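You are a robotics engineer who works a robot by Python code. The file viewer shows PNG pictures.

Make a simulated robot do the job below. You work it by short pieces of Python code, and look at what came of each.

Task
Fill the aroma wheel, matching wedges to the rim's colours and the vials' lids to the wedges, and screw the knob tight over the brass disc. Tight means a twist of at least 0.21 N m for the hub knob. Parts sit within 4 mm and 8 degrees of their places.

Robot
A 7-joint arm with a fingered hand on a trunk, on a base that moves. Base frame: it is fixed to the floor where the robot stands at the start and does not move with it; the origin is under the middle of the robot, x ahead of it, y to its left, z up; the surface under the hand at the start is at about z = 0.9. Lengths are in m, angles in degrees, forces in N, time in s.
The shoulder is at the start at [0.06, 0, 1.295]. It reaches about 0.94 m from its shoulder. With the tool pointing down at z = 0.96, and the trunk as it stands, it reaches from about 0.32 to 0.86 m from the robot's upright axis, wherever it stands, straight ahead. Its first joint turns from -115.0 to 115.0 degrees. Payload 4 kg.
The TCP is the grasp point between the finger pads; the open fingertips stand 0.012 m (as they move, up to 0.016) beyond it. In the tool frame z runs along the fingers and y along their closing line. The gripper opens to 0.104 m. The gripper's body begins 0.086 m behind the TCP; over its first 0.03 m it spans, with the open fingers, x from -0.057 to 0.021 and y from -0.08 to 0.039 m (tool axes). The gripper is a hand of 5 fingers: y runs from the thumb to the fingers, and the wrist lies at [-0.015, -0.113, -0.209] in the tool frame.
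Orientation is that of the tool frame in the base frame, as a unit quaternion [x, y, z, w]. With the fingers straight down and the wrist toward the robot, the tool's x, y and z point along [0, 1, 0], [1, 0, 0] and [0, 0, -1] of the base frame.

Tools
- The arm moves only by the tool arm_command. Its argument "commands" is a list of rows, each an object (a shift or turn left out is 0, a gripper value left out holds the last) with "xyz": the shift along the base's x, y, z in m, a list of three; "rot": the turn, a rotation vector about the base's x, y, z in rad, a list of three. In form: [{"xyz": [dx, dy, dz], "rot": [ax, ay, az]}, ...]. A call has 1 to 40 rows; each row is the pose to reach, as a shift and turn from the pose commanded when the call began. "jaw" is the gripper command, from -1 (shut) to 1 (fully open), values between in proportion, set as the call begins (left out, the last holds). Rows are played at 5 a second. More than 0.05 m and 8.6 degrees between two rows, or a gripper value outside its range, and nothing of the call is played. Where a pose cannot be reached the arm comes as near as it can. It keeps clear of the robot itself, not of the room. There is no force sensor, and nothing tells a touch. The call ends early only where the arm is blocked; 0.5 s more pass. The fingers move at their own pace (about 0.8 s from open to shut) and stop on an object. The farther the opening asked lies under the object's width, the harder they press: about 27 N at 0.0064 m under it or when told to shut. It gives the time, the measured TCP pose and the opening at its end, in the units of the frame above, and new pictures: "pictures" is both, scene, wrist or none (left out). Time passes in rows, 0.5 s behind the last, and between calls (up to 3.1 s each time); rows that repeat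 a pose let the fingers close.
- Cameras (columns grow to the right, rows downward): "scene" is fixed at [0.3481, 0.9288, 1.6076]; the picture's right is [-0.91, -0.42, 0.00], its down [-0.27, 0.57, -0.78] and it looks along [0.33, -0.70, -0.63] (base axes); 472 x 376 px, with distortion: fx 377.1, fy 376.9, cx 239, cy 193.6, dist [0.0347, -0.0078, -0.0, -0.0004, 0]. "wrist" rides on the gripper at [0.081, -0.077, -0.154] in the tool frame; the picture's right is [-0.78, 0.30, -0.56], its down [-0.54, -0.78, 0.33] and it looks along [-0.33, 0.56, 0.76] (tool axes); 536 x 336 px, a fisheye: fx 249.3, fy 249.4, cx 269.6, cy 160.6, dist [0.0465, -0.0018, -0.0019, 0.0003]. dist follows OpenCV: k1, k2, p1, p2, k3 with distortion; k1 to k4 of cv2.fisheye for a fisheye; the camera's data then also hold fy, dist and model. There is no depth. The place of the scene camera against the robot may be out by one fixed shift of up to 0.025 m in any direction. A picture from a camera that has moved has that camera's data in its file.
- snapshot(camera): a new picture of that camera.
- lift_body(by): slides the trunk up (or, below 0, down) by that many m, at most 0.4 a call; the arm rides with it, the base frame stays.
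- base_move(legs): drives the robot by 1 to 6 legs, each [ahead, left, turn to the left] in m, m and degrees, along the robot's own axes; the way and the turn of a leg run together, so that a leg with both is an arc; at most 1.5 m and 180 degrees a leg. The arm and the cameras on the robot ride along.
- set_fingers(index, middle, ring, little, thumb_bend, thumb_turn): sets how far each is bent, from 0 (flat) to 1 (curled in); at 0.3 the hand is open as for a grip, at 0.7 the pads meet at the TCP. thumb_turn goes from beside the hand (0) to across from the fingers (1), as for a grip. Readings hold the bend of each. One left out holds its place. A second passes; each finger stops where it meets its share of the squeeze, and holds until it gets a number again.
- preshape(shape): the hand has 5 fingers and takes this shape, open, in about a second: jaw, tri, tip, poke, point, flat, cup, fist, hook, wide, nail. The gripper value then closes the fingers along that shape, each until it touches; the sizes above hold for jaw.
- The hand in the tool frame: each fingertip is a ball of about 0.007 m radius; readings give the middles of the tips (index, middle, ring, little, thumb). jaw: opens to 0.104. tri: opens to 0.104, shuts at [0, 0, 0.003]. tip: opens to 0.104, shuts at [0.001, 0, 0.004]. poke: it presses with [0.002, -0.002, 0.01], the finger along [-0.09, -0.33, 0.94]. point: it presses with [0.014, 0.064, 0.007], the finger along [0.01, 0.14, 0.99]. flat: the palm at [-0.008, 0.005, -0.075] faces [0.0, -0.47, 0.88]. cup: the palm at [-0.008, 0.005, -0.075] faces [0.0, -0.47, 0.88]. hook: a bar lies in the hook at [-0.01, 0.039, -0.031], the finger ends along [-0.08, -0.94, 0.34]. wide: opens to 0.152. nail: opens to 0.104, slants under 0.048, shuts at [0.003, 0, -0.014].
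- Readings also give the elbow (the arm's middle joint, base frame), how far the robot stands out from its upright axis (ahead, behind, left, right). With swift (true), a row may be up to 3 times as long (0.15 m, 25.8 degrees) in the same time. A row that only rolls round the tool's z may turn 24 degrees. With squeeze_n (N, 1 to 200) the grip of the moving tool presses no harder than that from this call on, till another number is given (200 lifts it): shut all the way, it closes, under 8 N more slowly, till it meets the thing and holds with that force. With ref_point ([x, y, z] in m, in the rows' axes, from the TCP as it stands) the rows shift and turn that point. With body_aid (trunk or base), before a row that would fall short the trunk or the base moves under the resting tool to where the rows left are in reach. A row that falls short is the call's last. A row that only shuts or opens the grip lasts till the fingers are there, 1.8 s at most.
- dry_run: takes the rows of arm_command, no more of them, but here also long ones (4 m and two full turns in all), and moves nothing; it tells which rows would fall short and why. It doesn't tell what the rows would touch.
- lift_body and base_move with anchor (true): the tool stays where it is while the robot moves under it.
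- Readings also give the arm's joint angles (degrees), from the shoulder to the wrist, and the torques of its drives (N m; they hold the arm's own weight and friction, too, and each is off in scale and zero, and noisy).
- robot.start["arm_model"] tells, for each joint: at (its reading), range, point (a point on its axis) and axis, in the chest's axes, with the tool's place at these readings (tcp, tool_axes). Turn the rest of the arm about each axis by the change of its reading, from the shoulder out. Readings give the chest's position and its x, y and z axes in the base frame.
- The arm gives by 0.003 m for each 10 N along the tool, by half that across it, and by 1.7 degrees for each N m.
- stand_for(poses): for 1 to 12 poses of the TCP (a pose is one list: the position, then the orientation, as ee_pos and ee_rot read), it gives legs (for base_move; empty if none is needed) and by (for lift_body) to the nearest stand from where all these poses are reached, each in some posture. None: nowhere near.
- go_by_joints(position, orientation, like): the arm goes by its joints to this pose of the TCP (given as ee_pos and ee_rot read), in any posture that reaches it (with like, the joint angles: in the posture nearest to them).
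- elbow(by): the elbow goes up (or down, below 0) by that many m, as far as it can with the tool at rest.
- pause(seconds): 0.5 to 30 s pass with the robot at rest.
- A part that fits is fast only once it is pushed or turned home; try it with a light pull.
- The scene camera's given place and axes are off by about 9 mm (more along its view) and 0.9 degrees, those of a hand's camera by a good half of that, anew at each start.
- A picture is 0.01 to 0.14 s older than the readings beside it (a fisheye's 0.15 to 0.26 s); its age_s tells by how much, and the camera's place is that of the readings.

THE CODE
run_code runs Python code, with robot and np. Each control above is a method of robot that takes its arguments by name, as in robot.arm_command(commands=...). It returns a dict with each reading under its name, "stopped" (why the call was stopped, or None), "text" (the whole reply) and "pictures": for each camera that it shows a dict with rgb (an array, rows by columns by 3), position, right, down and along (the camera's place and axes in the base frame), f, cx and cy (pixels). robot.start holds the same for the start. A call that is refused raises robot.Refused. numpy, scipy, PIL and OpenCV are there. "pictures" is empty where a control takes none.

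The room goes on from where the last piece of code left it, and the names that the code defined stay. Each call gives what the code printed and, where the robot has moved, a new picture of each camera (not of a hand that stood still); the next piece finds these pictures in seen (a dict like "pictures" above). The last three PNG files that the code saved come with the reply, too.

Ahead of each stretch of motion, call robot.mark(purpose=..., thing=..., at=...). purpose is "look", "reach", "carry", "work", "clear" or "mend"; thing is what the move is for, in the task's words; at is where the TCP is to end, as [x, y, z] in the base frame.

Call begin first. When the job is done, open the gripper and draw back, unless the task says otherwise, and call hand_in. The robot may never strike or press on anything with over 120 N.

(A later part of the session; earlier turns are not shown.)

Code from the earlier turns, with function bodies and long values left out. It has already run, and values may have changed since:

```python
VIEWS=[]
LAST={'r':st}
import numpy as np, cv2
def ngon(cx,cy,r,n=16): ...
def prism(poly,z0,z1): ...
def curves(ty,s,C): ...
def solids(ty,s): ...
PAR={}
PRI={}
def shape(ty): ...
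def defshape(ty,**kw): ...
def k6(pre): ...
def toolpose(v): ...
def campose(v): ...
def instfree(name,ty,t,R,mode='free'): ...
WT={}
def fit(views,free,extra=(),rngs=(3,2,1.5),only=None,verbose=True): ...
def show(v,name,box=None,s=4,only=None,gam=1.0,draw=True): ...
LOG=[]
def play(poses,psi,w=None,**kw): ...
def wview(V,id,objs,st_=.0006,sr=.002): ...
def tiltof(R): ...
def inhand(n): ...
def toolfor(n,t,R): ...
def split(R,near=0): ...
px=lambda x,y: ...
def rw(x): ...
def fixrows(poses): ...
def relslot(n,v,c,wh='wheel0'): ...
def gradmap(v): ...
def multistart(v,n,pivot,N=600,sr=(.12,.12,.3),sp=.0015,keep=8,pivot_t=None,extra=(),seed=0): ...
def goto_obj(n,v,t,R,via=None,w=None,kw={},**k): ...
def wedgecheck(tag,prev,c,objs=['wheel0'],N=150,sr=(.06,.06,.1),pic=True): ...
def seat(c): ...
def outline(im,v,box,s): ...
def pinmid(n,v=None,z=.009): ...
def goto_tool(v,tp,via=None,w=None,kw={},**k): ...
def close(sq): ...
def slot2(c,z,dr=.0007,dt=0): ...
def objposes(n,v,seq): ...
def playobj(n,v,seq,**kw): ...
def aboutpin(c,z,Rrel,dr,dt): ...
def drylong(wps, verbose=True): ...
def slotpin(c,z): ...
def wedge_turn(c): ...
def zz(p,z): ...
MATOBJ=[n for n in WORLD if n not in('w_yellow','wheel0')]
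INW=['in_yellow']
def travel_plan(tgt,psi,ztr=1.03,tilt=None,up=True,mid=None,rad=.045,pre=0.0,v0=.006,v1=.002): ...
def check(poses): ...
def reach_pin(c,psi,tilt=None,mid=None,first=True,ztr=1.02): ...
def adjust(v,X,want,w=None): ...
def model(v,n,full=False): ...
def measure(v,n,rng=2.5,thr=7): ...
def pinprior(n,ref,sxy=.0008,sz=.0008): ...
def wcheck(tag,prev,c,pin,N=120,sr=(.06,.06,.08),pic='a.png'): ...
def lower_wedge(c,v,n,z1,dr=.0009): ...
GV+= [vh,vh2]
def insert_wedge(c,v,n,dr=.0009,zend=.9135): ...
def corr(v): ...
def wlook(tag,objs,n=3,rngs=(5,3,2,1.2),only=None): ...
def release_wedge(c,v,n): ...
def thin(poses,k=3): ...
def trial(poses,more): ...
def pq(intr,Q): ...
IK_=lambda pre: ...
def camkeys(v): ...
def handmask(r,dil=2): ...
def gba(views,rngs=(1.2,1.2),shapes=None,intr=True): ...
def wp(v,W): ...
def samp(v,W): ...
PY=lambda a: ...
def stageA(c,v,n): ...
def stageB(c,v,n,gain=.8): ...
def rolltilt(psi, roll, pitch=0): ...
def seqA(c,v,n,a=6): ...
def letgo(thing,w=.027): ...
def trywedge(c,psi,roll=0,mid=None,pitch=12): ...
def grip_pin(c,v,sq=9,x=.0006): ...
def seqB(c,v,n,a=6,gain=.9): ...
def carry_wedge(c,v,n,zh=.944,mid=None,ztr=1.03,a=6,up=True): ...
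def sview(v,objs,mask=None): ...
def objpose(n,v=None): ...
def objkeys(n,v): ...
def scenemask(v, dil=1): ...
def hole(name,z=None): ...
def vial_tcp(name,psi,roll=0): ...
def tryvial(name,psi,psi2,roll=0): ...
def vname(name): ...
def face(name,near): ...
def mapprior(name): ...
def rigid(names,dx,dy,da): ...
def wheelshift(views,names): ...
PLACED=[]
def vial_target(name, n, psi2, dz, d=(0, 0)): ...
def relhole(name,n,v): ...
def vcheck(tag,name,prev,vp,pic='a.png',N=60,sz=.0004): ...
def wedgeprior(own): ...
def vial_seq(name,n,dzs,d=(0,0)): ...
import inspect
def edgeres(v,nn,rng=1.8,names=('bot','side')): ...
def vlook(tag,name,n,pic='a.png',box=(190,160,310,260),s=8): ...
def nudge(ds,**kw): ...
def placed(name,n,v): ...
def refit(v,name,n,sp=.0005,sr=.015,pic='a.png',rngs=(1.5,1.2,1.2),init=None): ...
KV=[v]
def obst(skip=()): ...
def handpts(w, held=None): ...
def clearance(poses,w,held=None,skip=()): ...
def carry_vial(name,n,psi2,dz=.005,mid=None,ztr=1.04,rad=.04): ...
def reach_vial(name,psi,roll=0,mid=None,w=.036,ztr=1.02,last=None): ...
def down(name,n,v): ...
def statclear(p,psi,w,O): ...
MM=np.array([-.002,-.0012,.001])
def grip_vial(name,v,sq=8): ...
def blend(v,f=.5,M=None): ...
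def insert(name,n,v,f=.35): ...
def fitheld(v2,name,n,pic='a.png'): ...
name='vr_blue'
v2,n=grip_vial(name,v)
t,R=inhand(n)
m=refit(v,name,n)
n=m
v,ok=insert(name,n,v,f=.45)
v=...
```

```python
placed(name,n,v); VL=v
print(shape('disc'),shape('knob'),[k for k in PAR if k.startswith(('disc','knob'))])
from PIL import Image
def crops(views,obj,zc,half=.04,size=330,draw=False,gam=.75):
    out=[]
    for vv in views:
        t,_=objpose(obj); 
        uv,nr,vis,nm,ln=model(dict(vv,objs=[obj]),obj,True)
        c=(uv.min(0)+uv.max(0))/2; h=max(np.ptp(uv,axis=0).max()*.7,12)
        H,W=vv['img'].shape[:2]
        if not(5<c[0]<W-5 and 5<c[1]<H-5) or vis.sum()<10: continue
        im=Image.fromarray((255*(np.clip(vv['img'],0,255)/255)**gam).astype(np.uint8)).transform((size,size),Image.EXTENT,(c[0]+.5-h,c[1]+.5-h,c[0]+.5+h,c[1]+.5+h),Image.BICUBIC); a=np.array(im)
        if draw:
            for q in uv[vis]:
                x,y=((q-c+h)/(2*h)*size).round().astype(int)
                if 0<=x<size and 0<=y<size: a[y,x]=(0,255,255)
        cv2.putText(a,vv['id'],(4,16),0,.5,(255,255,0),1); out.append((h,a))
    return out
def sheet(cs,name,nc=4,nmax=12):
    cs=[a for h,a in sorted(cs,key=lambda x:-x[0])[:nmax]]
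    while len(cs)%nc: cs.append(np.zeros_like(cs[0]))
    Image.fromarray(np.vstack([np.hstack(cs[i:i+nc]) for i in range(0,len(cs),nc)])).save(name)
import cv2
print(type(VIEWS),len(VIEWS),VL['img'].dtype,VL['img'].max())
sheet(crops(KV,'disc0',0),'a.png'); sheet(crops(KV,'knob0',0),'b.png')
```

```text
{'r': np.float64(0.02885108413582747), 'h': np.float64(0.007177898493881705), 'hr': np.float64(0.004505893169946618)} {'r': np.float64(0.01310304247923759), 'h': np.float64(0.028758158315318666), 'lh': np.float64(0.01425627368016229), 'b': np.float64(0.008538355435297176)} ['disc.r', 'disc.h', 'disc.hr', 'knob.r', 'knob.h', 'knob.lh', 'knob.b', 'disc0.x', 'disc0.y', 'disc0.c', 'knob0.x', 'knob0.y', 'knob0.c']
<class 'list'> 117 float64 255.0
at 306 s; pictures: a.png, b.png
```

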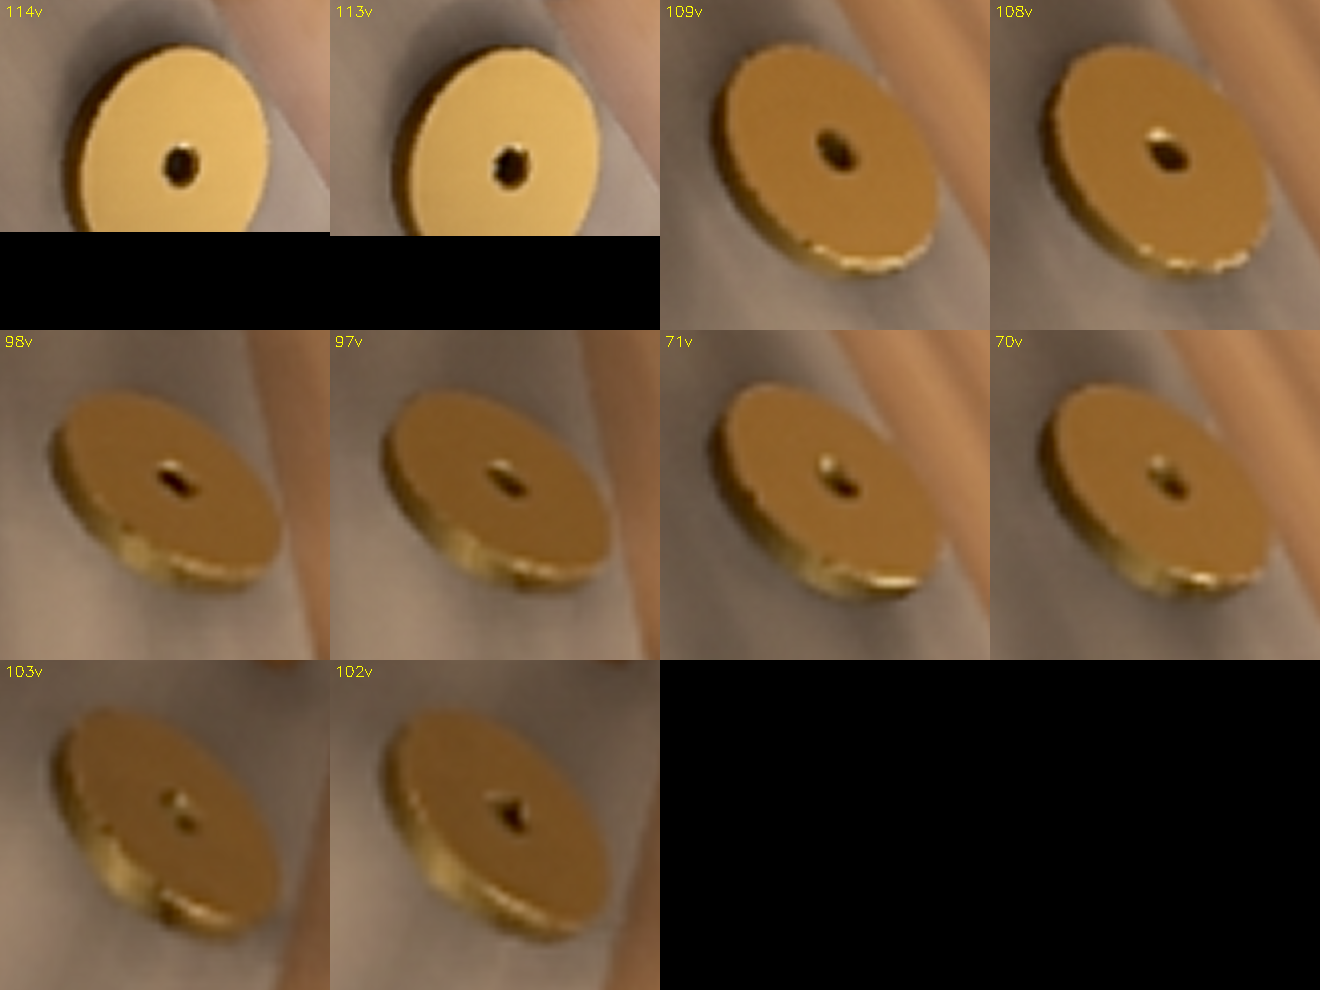

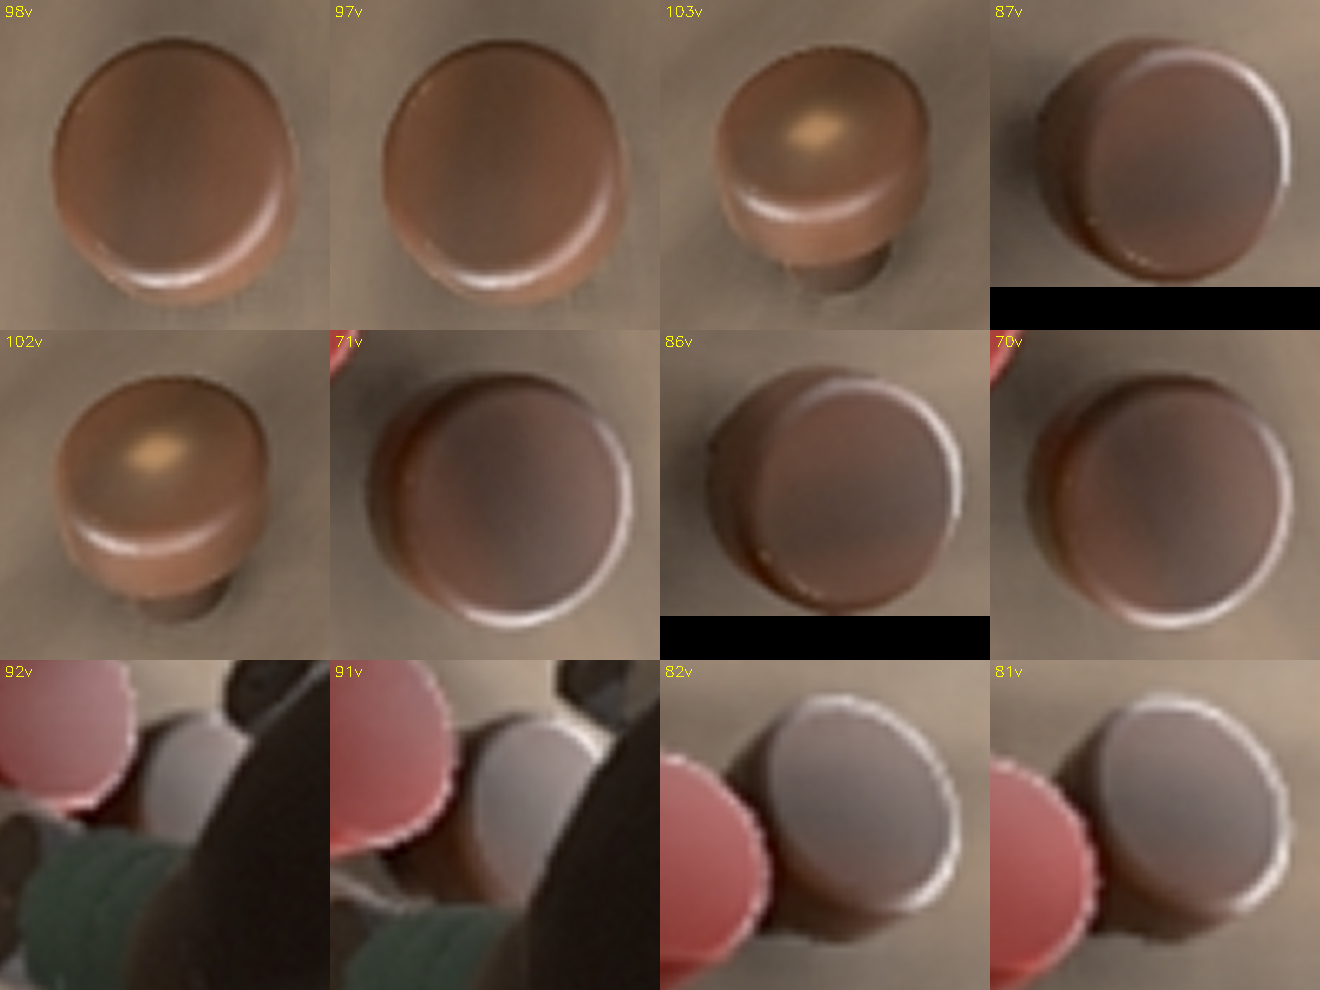

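```python
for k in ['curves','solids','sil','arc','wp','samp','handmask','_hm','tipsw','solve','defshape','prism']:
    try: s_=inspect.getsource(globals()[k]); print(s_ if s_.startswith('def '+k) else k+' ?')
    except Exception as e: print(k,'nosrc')
C=np.array([.1,.05,.2])
for ty in('knob','disc'):
    cs=curves(ty,shape(ty),C); print(ty,type(cs),len(cs))
    for c in cs: print('  ',[ (np.shape(x) if isinstance(x,np.ndarray) else x) for x in c] if isinstance(c,(tuple,list)) else np.shape(c))
    print(solids(ty,shape(ty))[:1])
print(WT); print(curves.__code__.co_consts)
```

```text
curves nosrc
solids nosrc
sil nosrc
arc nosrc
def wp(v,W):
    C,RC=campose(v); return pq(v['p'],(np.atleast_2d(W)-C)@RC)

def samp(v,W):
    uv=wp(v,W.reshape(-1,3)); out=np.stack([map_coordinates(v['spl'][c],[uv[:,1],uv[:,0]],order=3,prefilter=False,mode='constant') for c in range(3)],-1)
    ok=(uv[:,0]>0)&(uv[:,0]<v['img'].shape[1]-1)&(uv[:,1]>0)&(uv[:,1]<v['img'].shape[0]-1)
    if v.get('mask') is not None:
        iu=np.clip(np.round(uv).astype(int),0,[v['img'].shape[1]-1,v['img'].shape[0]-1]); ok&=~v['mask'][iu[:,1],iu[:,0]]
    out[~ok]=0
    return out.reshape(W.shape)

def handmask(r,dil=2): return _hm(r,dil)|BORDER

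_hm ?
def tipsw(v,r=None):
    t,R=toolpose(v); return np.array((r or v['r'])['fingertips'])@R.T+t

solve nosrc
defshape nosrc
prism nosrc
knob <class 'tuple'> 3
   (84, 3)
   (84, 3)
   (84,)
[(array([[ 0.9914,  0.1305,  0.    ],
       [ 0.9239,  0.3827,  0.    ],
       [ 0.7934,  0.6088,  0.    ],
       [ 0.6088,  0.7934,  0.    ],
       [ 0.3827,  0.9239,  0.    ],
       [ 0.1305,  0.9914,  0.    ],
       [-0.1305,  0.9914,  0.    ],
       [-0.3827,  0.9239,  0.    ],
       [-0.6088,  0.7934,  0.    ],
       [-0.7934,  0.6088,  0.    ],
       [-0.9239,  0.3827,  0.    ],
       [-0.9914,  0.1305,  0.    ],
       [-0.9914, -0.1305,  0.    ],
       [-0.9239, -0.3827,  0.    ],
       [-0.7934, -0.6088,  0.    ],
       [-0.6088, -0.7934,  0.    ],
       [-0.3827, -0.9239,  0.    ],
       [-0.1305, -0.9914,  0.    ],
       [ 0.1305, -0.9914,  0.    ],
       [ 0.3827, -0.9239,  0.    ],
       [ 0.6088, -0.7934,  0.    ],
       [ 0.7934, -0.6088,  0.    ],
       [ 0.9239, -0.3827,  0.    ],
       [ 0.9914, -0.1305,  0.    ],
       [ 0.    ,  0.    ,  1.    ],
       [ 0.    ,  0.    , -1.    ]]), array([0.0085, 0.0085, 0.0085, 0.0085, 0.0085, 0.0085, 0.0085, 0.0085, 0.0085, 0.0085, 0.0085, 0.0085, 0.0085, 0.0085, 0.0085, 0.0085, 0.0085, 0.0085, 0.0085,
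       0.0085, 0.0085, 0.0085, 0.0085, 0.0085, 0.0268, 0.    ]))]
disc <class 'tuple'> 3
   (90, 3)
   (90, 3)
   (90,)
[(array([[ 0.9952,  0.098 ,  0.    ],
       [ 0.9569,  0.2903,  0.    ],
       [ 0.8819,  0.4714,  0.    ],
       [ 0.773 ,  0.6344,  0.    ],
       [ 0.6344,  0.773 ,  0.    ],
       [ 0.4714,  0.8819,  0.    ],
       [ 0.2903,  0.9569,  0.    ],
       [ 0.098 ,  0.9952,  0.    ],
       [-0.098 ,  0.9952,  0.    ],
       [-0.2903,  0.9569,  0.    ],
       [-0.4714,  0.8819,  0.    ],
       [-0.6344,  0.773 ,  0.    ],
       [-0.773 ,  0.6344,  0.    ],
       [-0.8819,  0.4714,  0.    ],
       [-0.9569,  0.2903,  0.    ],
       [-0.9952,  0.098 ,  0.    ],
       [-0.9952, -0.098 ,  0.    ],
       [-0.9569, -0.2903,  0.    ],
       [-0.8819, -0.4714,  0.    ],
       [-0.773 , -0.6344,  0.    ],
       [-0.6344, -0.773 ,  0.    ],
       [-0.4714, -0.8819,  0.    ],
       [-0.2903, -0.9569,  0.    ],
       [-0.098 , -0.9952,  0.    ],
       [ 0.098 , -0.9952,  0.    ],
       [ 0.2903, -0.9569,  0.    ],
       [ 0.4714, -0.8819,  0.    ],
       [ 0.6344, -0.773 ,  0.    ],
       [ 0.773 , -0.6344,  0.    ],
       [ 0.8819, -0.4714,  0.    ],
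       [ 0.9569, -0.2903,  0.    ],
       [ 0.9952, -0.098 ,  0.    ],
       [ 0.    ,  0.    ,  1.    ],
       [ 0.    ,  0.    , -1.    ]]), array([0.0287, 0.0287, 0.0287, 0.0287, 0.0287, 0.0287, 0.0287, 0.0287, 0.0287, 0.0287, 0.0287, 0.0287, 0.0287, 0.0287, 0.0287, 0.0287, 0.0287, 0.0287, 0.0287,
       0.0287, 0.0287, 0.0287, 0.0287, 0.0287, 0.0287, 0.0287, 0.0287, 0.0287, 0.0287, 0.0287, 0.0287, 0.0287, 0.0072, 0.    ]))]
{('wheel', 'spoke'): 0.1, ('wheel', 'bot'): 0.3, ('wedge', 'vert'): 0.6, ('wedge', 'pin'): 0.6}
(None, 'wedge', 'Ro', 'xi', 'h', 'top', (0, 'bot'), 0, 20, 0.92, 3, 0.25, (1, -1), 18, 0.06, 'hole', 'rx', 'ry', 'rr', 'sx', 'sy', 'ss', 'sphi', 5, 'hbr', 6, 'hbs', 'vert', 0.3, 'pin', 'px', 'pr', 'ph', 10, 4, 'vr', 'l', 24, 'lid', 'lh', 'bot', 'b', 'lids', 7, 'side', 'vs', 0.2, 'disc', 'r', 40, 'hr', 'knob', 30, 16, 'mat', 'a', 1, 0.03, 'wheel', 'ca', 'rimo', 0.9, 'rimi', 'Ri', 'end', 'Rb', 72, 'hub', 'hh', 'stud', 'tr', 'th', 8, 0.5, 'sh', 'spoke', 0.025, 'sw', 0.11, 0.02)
at 306 s; pictures: none, as the robot has not moved
```

```python
cs=curves('disc',shape('disc'),C); print(cs[0][:2],cs[1][:2],cs[2][::6])
_curves1=curves; _solids1=solids
def curves(ty,s,C):
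    if ty!='knob': return _curves1(ty,s,C)
    r,h,lh,b,f,g=[s[k] for k in('r','h','lh','b','f','g')]
    def pt(th):
        er=np.stack([np.cos(th),np.sin(th),0*th],1); Dr=er@C
        far=Dr<r; ff=np.where(far,f,g); zc=np.where(far,h-f,h-lh+g)
        Xc=er*(r-ff)[:,None]+np.c_[0*th,0*th,zc]; dr=Dr-(r-ff); dz=C[2]-zc; L=np.hypot(dr,dz)
        ph=np.arctan2(dz,dr)-np.arccos(np.clip(ff/L,-1,1))
        return Xc+ff[:,None]*(er*np.cos(ph)[:,None]+np.c_[0*th,0*th,np.sin(ph)]),far
    th=(np.arange(48)+.5)/48*2*np.pi; P,far=pt(th); Q,far2=pt(th+1e-4); T=(Q-P); T[far!=far2]=[0,0,1e-6]; T/=np.linalg.norm(T,axis=1,keepdims=True)
    nm=np.where(far,'top','lid')
    th=(np.arange(20)+.5)/20*2*np.pi; B=np.c_[b*np.cos(th),b*np.sin(th),0*th]; TB=np.c_[-np.sin(th),np.cos(th),0*th]
    a0=np.arctan2(C[1],C[0]); da=np.arccos(np.clip(b/np.hypot(C[0],C[1]),-1,1)); S=np.array([[b*np.cos(a0+sg*da),b*np.sin(a0+sg*da),z] for sg in(1,-1) for z in np.linspace(.15,.85,4)*(h-lh)])
    return np.r_[P,B,S],np.r_[T,TB,np.tile([0,0,1.],(8,1))],np.r_[nm,['bot']*20,['side']*8]
def solids(ty,s):
    if ty!='knob': return _solids1(ty,s)
    return [prism(ngon(0,0,s['b'],24),0,s['h']-.003),prism(ngon(0,0,s['r']-.0012,24),s['h']-s['lh']+.0012,s['h']-.0012)]
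PAR['knob.f']=.003; PAR['knob.g']=.002; PAR['knob.r']=.0148; PAR['knob.h']=.0295
print(shape('knob'),{k:x for k,x in PRI.items() if k.startswith(('knob','disc'))})
kviews=[x for x in KV+GV if 'knob0' in x['objs']]; print(len(kviews))
sheet(crops(kviews,'knob0',0,draw=True),'b.png')
```

```text
[[0.0289 0.     0.0072]
 [0.0285 0.0045 0.0072]] [[-0.      1.      0.    ]
 [-0.1564  0.9877  0.    ]] ['top' 'top' 'top' 'top' 'top' 'top' 'top' 'bot' 'bot' 'bot' 'bot' 'bot' 'bot' 'bot' 'hole']
{'r': 0.0148, 'h': 0.0295, 'lh': np.float64(0.01425627368016229), 'b': np.float64(0.008538355435297176)} {'disc.r': (0.028, 0.003), 'disc.h': (0.005, 0.003), 'disc.hr': (0.005, 0.003), 'knob.r': (0.015, 0.003), 'knob.h': (0.028, 0.003), 'knob.lh': (0.012, 0.003), 'knob.b': (0.008, 0.003)}
27
Traceback (most recent call last):
  File "code147", line 23, in <module>
    sheet(crops(kviews,'knob0',0,draw=True),'b.png')
          ~~~~~^^^^^^^^^^^^^^^^^^^^^^^^^^^^
  File "code144", line 8, in crops
    uv,nr,vis,nm,ln=model(dict(vv,objs=[obj]),obj,True)
                    ~~~~~^^^^^^^^^^^^^^^^^^^^^^^^^^^^^^
  File "code147", line 5, in curves
    r,h,lh,b,f,g=[s[k] for k in('r','h','lh','b','f','g')]
                  ~^^^
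KeyError: 'f'
at 306 s; pictures: none, as the robot has not moved
```

```python
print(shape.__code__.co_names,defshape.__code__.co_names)
SHn=[k for k in shape.__code__.co_names if k not in('PAR',) and isinstance(globals().get(k),dict)]; print(SHn,globals()[SHn[0]]['knob'])
defshape('knob',r=.0148,h=.0295,lh=.014,b=.0085,f=.003,g=.002); print(shape('knob'))
for k,x in dict(r=(.015,.003),h=(.029,.003),lh=(.014,.003),b=(.008,.003),f=(.003,.001),g=(.002,.001)).items(): PRI['knob.'+k]=x
ks=['knob.'+k for k in('r','h','lh','b','f','g')]+['knob0.x','knob0.y']
o=fit(kviews,ks,only=['knob0'],rngs=(2,1.5,1.2,1.2)); print({k:round(PAR[k],5) for k in ks})
sheet(crops(kviews,'knob0',0,draw=True),'b.png',nmax=16)
dviews=[x for x in KV+GV if 'disc0' in x['objs']]
ks=['disc.r','disc.h','disc.hr','disc0.x','disc0.y']; PAR['disc.hr']=.0052
o=fit(dviews,ks,only=['disc0'],rngs=(1.5,1.2,1.2)); print({k:round(PAR[k],5) for k in ks})
sheet(crops(dviews,'disc0',0,draw=True),'a.png',nmax=12)
```

```text
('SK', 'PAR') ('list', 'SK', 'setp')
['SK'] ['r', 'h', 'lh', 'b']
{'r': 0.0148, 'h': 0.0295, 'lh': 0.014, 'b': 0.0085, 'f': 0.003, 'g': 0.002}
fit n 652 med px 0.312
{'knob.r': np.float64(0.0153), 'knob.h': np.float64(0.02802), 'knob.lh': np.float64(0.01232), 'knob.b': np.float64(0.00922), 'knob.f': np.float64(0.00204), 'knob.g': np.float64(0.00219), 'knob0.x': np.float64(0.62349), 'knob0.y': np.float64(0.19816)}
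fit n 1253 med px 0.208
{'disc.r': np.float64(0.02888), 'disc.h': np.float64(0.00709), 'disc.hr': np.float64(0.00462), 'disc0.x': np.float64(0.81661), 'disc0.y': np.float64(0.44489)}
at 306 s; pictures: b.png, a.png
```

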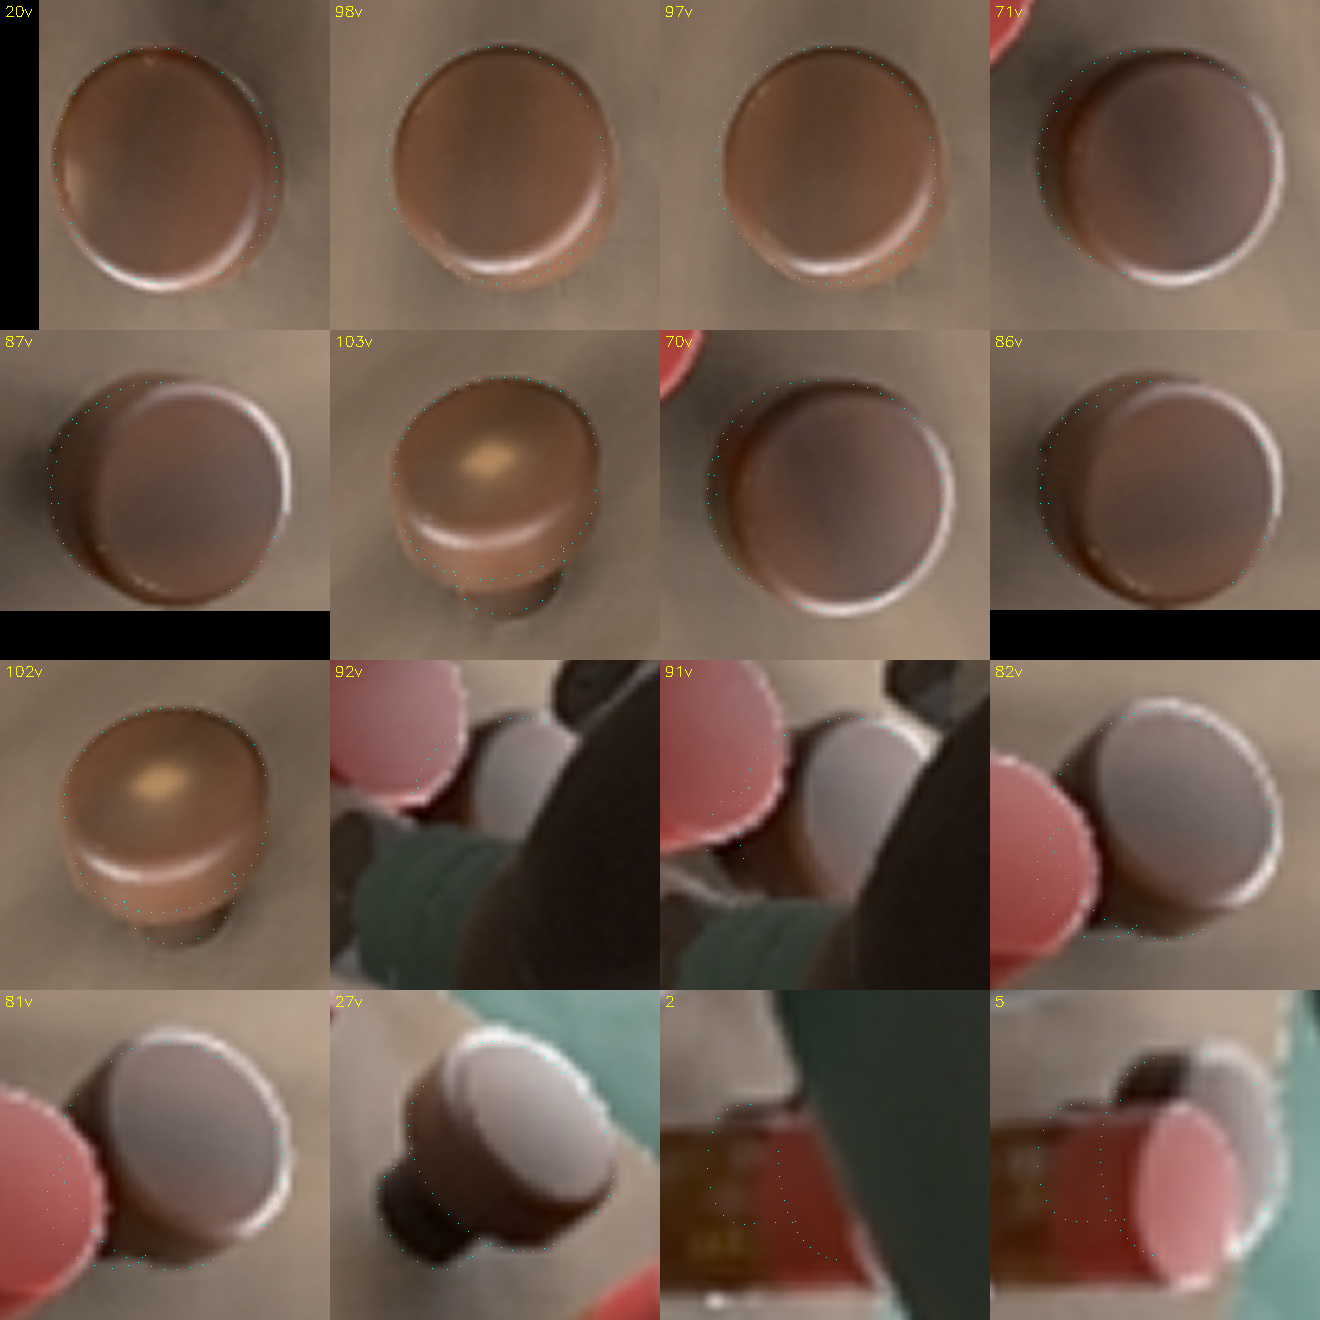

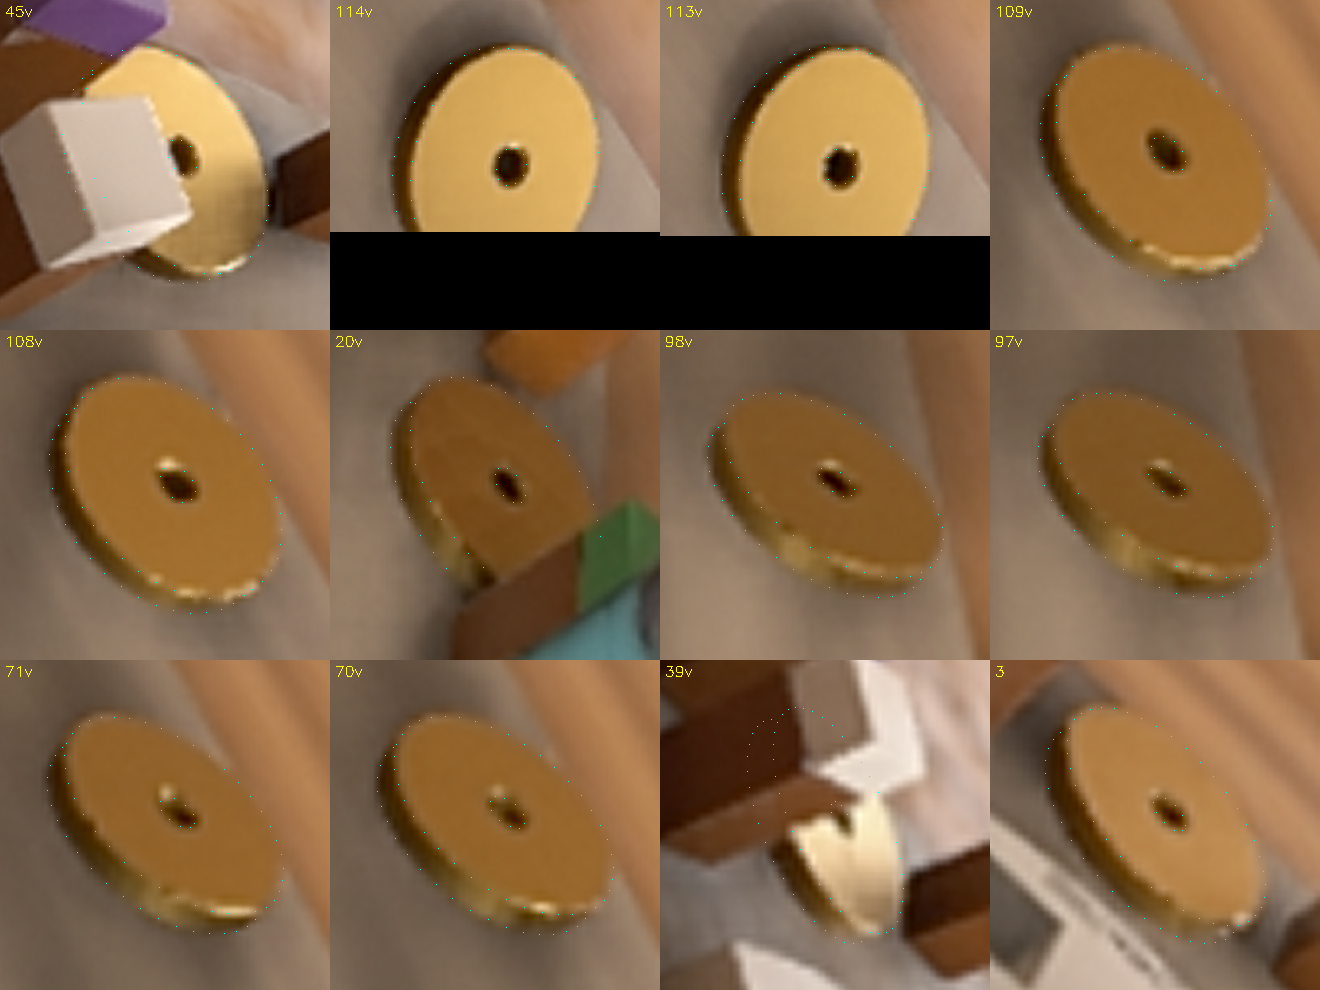

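```python
print(shape('wheel')); print([(i,V['tag']) if 'tag' in V else V.keys() for i,V in enumerate(VIEWS)][54:])
WV=[]
for i,V in enumerate(VIEWS):
    if i>=53 and V.get('tag','').split(' ')[0] in('hover','down','over'):
        vv=wview(V,'w%d'%i,['wheel0']+INW); vv['V']=V; fit([vv],k6('Tw%d'%i),rngs=(5,3,2,1.2),verbose=False); WV.append(vv)
wc=objpose('wheel0')[0]; print(wc)
def studcrops(views,draw=False,size=330):
    out=[]; s=shape('wheel')
    for vv in views:
        c=wp(vv,np.r_[wc[:2],.941])[0]; C_,_=campose(vv); h=250*.024/np.linalg.norm(C_-np.r_[wc[:2],.941]); H,W=vv['img'].shape[:2]
        if not(5<c[0]<W-5 and 5<c[1]<H-8) or vv['mask'][int(c[1]),int(c[0])]: continue
        a=np.array(Image.fromarray((255*(np.clip(vv['img'],0,255)/255)**.75).astype(np.uint8)).transform((size,size),Image.EXTENT,(c[0]+.5-h,c[1]+.5-h,c[0]+.5+h,c[1]+.5+h),Image.BICUBIC))
        if draw:
            uv,nr,vis,nm,ln=model(vv,'wheel0',True)
            for q in uv[vis]:
                x,y=((q-c+h)/(2*h)*size).round().astype(int)
                if 0<=x<size-1 and 0<=y<size-1: a[y:y+2,x:x+2]=(0,255,255)
        cv2.putText(a,vv['id'],(4,16),0,.5,(255,255,0),1); out.append((h,a))
    return out
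sheet(studcrops(WV),'a.png',nmax=16); sheet(studcrops(WV,True),'b.png',nmax=16)
```

```text
{'Ro': np.float64(0.12885432842104821), 'Ri': np.float64(0.11872313911711715), 'h': np.float64(0.02181508180267636), 'ca': np.float64(0.41951325897266084), 'Rb': np.float64(0.1297561028036734), 'hr': np.float64(0.017279981882736124), 'hh': np.float64(0.027906252482218764), 'tr': np.float64(0.003994814908535195), 'th': np.float64(0.046085321594196836), 'sh': np.float64(0.019893811736604778), 'sw': np.float64(0.0015909434475897143)}
[(54, 'low'), (55, 'over'), (56, 'enter'), (57, 'enter2'), (58, 'down'), (59, 'at vs_white'), (60, 'grip vs_white'), (61, 'hover'), (62, 'enter'), (63, 'down'), (64, 'at vs_green'), (65, 'grip vs_green'), (66, 'hover'), (67, 'enter'), (68, 'down'), (69, 'at vs_red'), (70, 'grip vs_red'), (71, 'hover'), (72, 'enter'), (73, 'enter2'), (74, 'down'), (75, 'at vs_yellow'), (76, 'grip vs_yellow'), (77, 'hover'), (78, 'enter'), (79, 'down'), (80, 'at vr_yellow'), (81, 'grip vr_yellow'), (82, 'hover'), (83, 'enter'), (84, 'down'), (85, 'at vr_white'), (86, 'grip vr_white'), (87, 'hover'), (88, 'enter'), (89, 'down'), (90, 'at vr_red'), (91, 'grip vr_red'), (92, 'hover'), (93, 'over'), (94, 'enter'), (95, 'down'), (96, 'at vr_purple'), (97, 'grip vr_purple'), (98, 'hover'), (99, 'enter'), (100, 'down'), (101, 'at vs_blue'), (102, 'grip vs_blue'), (103, 'hover'), (104, 'enter'), (105, 'enter2'), (106, 'down'), (107, 'at vr_green'), (108, 'grip vr_green'), (109, 'hover'), (110, 'enter'), (111, 'down'), (112, 'at vr_blue'), (113, 'grip vr_blue'), (114, 'hover'), (115, 'enter'), (116, 'down')]
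[ 0.8416 -0.0908  0.9051]
at 306 s; pictures: a.png, b.png
```

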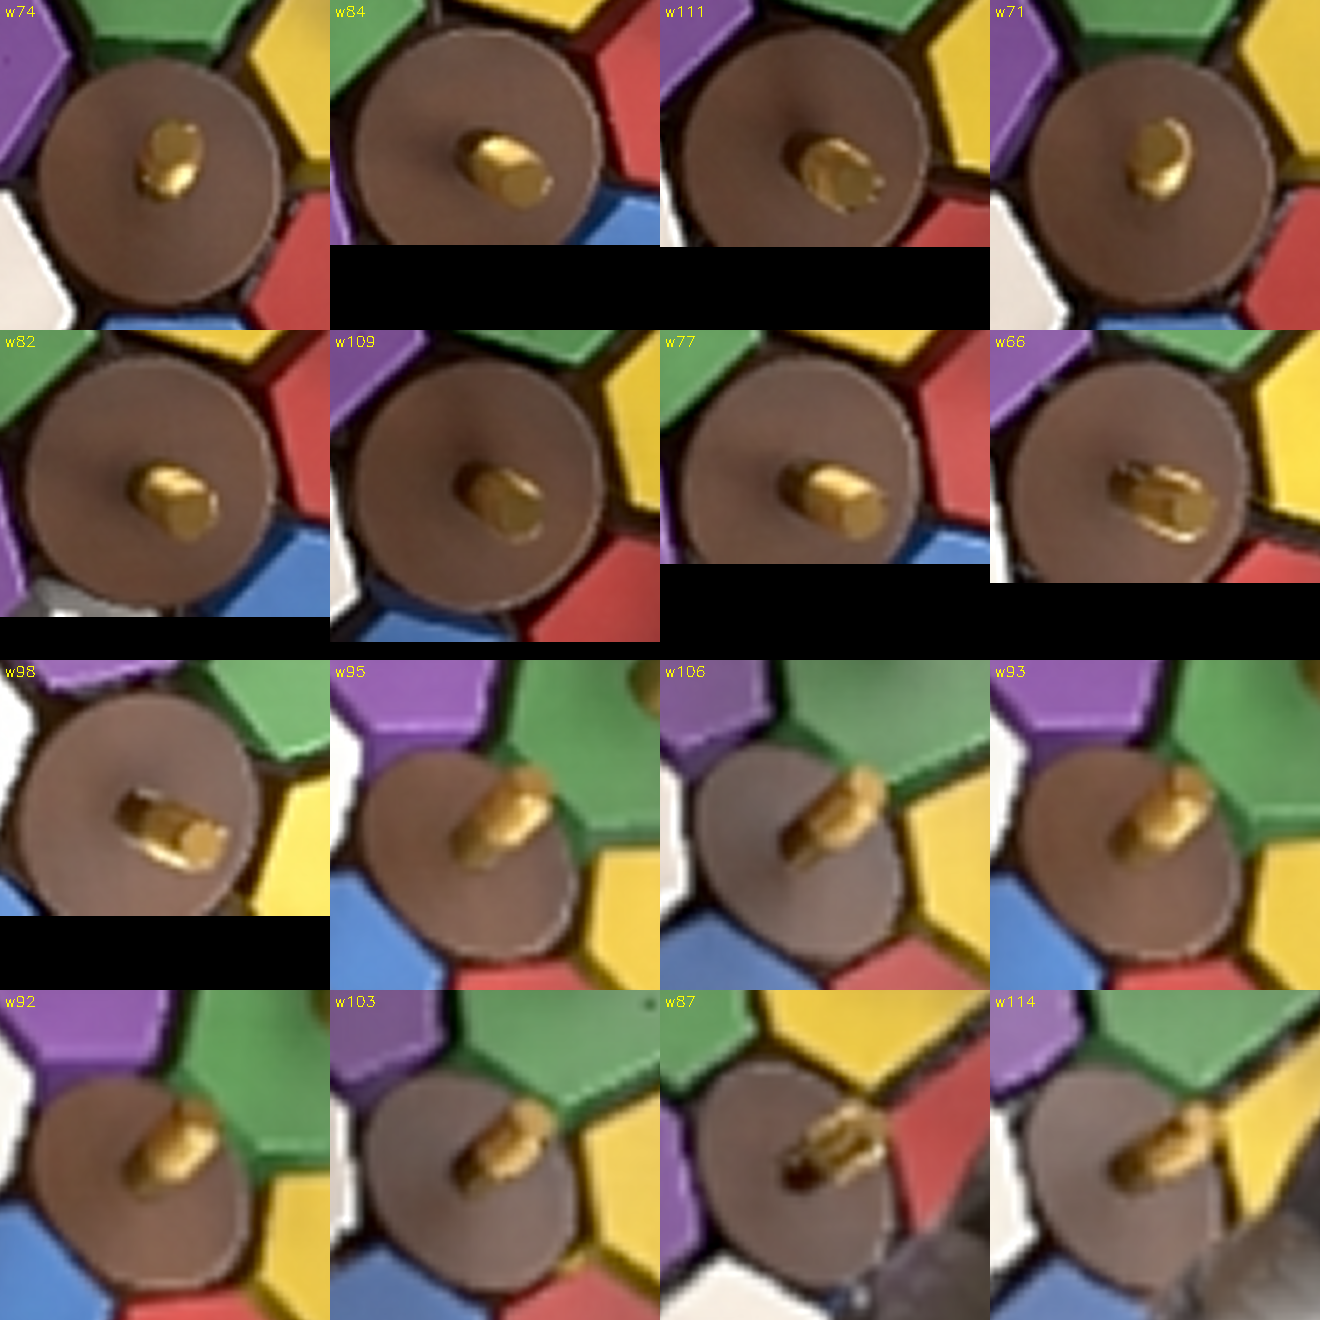

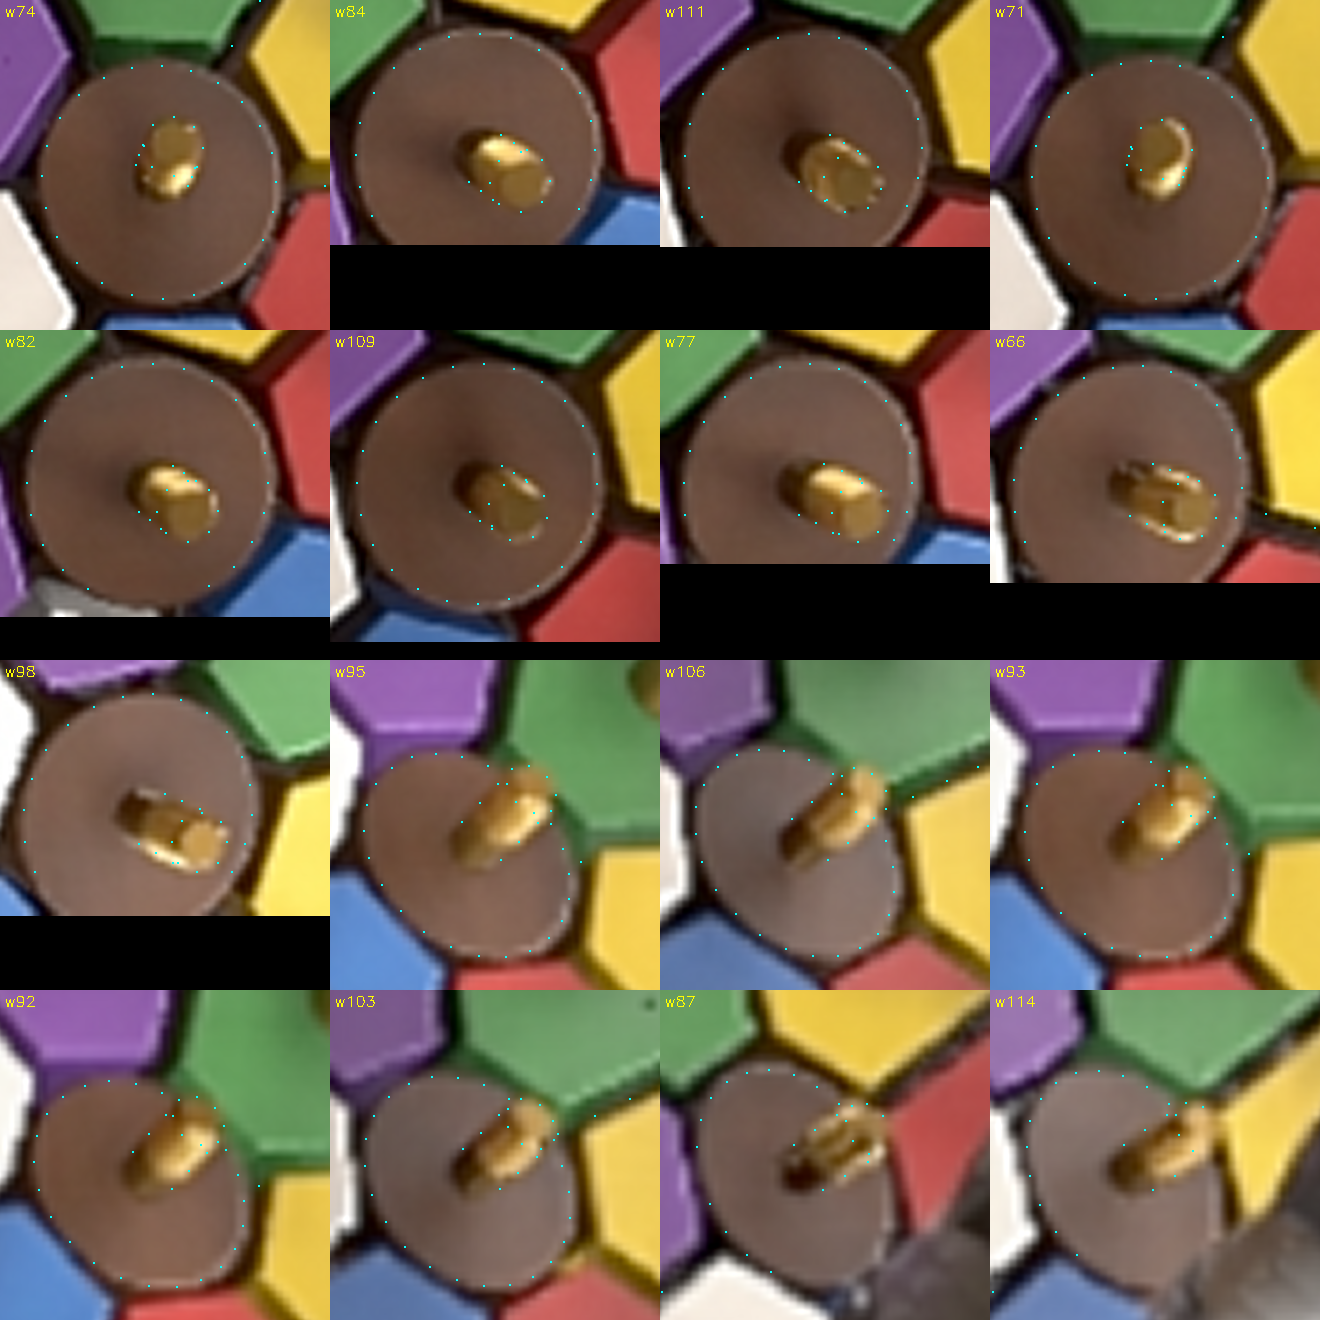

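```python
for L in LOG[:22]:
    f=np.array(L['r']['fingertips']); print(round(L['r']['time'],1),L['r']['gripper_width'],(f[0]*1e3).round(1),(f[1]*1e3).round(1),(f[4]*1e3).round(1),(f[2]*1e3).round(0))
print(LOG[-1]['r'].keys())
tk=[k for k in LOG[-1]['r'] if 'torq' in k][0]
for L in LOG[-24:]: print(round(L['r']['time'],1),L['r'][tk])
print(LOG[-1]['r']['text'])
```

```text
6.1 0.0366 [ 9.1 25.8  4.8] [-8.8 24.2  3.5] [ -0.8 -26.1   3.3] [-25.  -7. -56.]
7.2 0.0366 [ 9.1 25.8  4.8] [-8.8 24.2  3.5] [ -0.8 -26.1   3.3] [-25.  -7. -56.]
9.3 0.0061 [ 8.9 10.6  4.1] [-9.   3.   2.1] [-0.1 -9.9  1.7] [-25.  -8. -59.]
10.8 0.0022 [9.9 9.4 4.7] [-8.6  2.4  1.6] [-0.1 -8.8  2.6] [-25.  -5. -66.]
15.5 0.0022 [10.8  9.2  3.9] [-9.8  0.6  1.4] [-3.6 -5.8  0.6] [-24.  -4. -65.]
18.0 0.0 [10.9 11.4  5.4] [-9.1 -0.7  1.8] [-0.7 -6.   1.6] [-24.  -4. -65.]
20.1 0.0 [10.9 11.4  5.4] [-9.1 -0.7  1.8] [-0.7 -6.1  1.1] [-24.  -4. -65.]
21.5 0.0 [ 9.8 10.2  4.9] [-8.5 -2.6  1.7] [-2.5 -7.2  2.5] [-24.  -4. -65.]
22.9 0.0 [11.  10.   6.6] [-10.2  -0.7   2.9] [-1.6 -4.7  2.1] [-24.  -4. -65.]
23.9 0.0 [11.  10.   6.6] [-10.2  -0.7   2.9] [-1.8 -6.3  0.5] [-24.  -4. -65.]
25.9 0.0216 [ 9.1 18.3  3.6] [-8.8 17.6  3.8] [  0.  -19.1   3.3] [-25.  -7. -56.]
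28.7 0.0308 [-0.1 22.3  4.1] [ -8.8  -3.4 -47.4] [ -0.1 -23.1   2.4] [-25.  -7. -56.]
29.6 0.0314 [-0.1 22.3  4.1] [ -8.8  -3.4 -47.4] [ -0.1 -23.1   2.4] [-25.  -7. -56.]
31.6 0.0073 [ 1.3 11.   3.4] [ -9.1  -3.3 -54.3] [  0.5 -11.8   3.1] [-25.  -7. -62.]
33.0 0.0072 [ 1.3 11.   3.4] [ -8.2  -1.9 -59.4] [  0.5 -11.8   3.1] [-26.  -4. -65.]
34.7 0.0311 [-0.1 23.   3.5] [ -7.6  -5.  -48.5] [ -1.  -23.9   3.7] [-24.  -8. -55.]
39.1 0.0311 [-0.1 23.   3.5] [ -7.2  -3.8 -46.8] [ -1.  -23.9   3.7] [-24.  -8. -55.]
40.0 0.0311 [-0.1 23.   3.5] [ -7.2  -3.8 -46.8] [ -1.  -23.9   3.7] [-24.  -8. -55.]
42.8 0.0091 [ 2.1 10.9  4.1] [ -8.5  -1.6 -57. ] [  0.2 -10.8   3.3] [-25.  -6. -65.]
47.2 0.0093 [ 0.6 11.   4.2] [ -8.5  -1.6 -57. ] [  2.1 -11.7   2.9] [-25.  -3. -65.]
48.4 0.0093 [ 0.6 11.   4.2] [ -8.5  -1.6 -57. ] [  1.1 -11.3   2.9] [-25.  -3. -65.]
49.9 0.0104 [1.5 9.8 2.9] [ -8.5  -1.6 -57. ] [  1.2 -12.2   3.2] [-25.  -3. -65.]
dict_keys(['stopped', 'text', 'time', 'ee_pos', 'ee_rot', 'gripper_width', 'shape', 'bend', 'fingertips', 'joint angles', 'joint torques', 'elbow', "joints allow a turn about the tool's z of", 'trunk travel left (down, up)', 'robot x, y, heading', 'stands out', 'chest position', 'chest axes'])
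260.1 [0.49, -24.52, 6.84, -1.0, 0.63, -0.45, 0.08]
261.2 [-0.28, -22.39, 5.34, -1.4, 0.34, -0.31, -0.05]
262.7 [-0.14, -24.76, 6.95, -0.91, 0.63, -0.34, 0.0]
265.1 [0.36, -23.35, 7.63, -0.9, 0.62, -0.16, -0.01]
265.8 [-0.34, -23.39, 7.01, -0.84, 0.65, -0.34, -0.01]
267.4 [0.15, -24.35, 7.1, -0.41, 0.65, -0.22, 0.02]
271.2 [-0.41, -24.03, 7.82, -1.16, 0.47, -0.66, 0.11]
272.2 [0.27, -22.72, 7.64, -1.92, 0.44, -0.7, -0.05]
272.9 [-0.7, -23.01, 7.75, -1.98, 0.49, -0.64, -0.03]
273.8 [0.41, -22.79, 7.19, -1.16, 0.31, -0.6, 0.05]
275.3 [-0.08, -23.77, 7.74, -1.21, 0.48, -0.58, -0.01]
279.8 [0.49, -19.85, 0.36, -4.67, -0.01, -0.96, 0.02]
280.4 [-0.39, -19.79, -0.03, -4.73, 0.09, -0.96, -0.01]
282.2 [0.12, -20.86, 0.07, -4.7, 0.06, -0.89, 0.03]
286.8 [0.53, -26.98, 5.6, -2.83, 0.32, -0.83, 0.09]
287.8 [0.49, -26.1, 5.58, -2.47, 0.4, -0.79, 0.03]
289.0 [0.1, -25.42, 5.4, -2.91, 0.32, -0.74, 0.08]
290.5 [0.25, -26.73, 5.67, -2.94, 0.32, -0.68, 0.01]
295.8 [0.61, -27.19, 3.54, -6.3, -0.28, -0.94, 0.06]
296.5 [-0.49, -26.54, 3.34, -7.01, -0.3, -0.95, 0.1]
298.1 [0.11, -27.08, 3.38, -6.46, -0.24, -0.92, 0.08]
303.5 [0.09, -21.9, 8.06, -1.93, 0.26, -0.86, 0.05]
304.8 [0.48, -21.39, 8.07, -1.78, 0.25, -0.92, 0.01]
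305.8 [-0.67, -20.3, 7.07, -1.13, 0.13, -0.75, 0.02]
time: 305.8
ee_pos: [0.7575, -0.1266, 0.9637]
ee_rot: [0.5, 0.866, -0.002, 0.01]
gripper_width: 0.022
shape: tip
bend: [0.62, 1.0, 1.0, 1.0, 0.63, 1.0]
fingertips: [[0.0006, 0.0171, 0.0043], [-0.0079, -0.0019, -0.0586], [-0.0258, -0.0041, -0.0655], [-0.0366, -0.0045, -0.0704], [0.0001, -0.016, 0.0024]]
joint angles: [71.0, 84.7, 65.4, 79.1, -54.1, 34.5, -42.5]
joint torques: [-0.67, -20.3, 7.07, -1.13, 0.13, -0.75, 0.02]
elbow: [0.3404, -0.2201, 1.3103]
joints allow a turn about the tool's z of: [230.0, -120.0]
trunk travel left (down, up): [-0.859, 0.131]
robot x, y, heading: [0.1663, 0.1099, 0.3]
stands out: [0.641, 0.276, 0.276, 0.397]
chest position: [0.1658, 0.1085, 1.2786]
chest axes: [[1.0, 0.0, -0.0012], [0.0, 1.0, 0.0009], [0.0012, -0.0009, 1.0]]
at 306 s; pictures: none, as the robot has not moved
```

```python
print(trial(travel_plan(np.r_[objpose('disc0')[0][:2],.97],55,1.02),[(np.r_[objpose('disc0')[0][:2],.92],55,rolltilt(55,0)),(np.r_[objpose('disc0')[0][:2],1.02],55,rolltilt(55,0)),(np.r_[wc[:2],1.02],65.8,rolltilt(65.8,0)),(np.r_[wc[:2],.945],65.8,rolltilt(65.8,-3,-3))]))
letgo(vname('vr_blue'),w=.034)
dp=objpose('disc0')[0]
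poses=travel_plan(np.r_[dp[:2],.955]-MM*[1,1,0],55,1.02,v0=.004,v1=.006); assert check(poses); assert clearance(poses,.034,skip=(PLACED[-1],))>.003
robot.mark(purpose='reach',thing='brass disc',at=[dp[0],dp[1],.922])
play(poses,55)
r=robot.preshape(shape='tri'); LAST['r']=r; print(r['fingertips'],r['gripper_width'],r['joint angles'])
v=wlook('over disc',list(MATOBJ)); t,R=toolpose(v); print('off',corr(v)[0],'disc in tool',R.T@(dp-t))
show(v,'a.png',(130,90,370,320),4,gam=.7)
```

```text
19 14 every row is in reach
True
t 307.2 rows 1 cmd [ 0.7579 -0.1245  0.9621] psi 30.3 err mm [-1.1 -0.3  1.5] deg [ 0.03  0.13 -0.13] w 0.0365 stopped None
clearance 23.9 mm ('p_vs_white', array([ 0.756, -0.126,  0.963]))
t 312.4 rows 19 cmd [0.8186 0.4461 0.955 ] psi 55.0 err mm [-1.  -2.3  1.7] deg [-0.15  0.29 -0.17] w 0.0365 stopped None
[[0.0076, 0.0569, 0.0023], [-0.0094, 0.0547, 0.0042], [-0.0246, -0.0069, -0.0549], [-0.0357, -0.008, -0.0623], [0.0, -0.0584, 0.002]] 0.1003 [2.7, 82.5, 55.2, 63.8, -63.3, 26.5, -3.8]
fit n 121 med px 0.190
off [-0.0033 -0.0013  0.0014] disc in tool [-0.0011  0.001   0.0452]
at 313 s; pictures: scene, wrist, a.png
```

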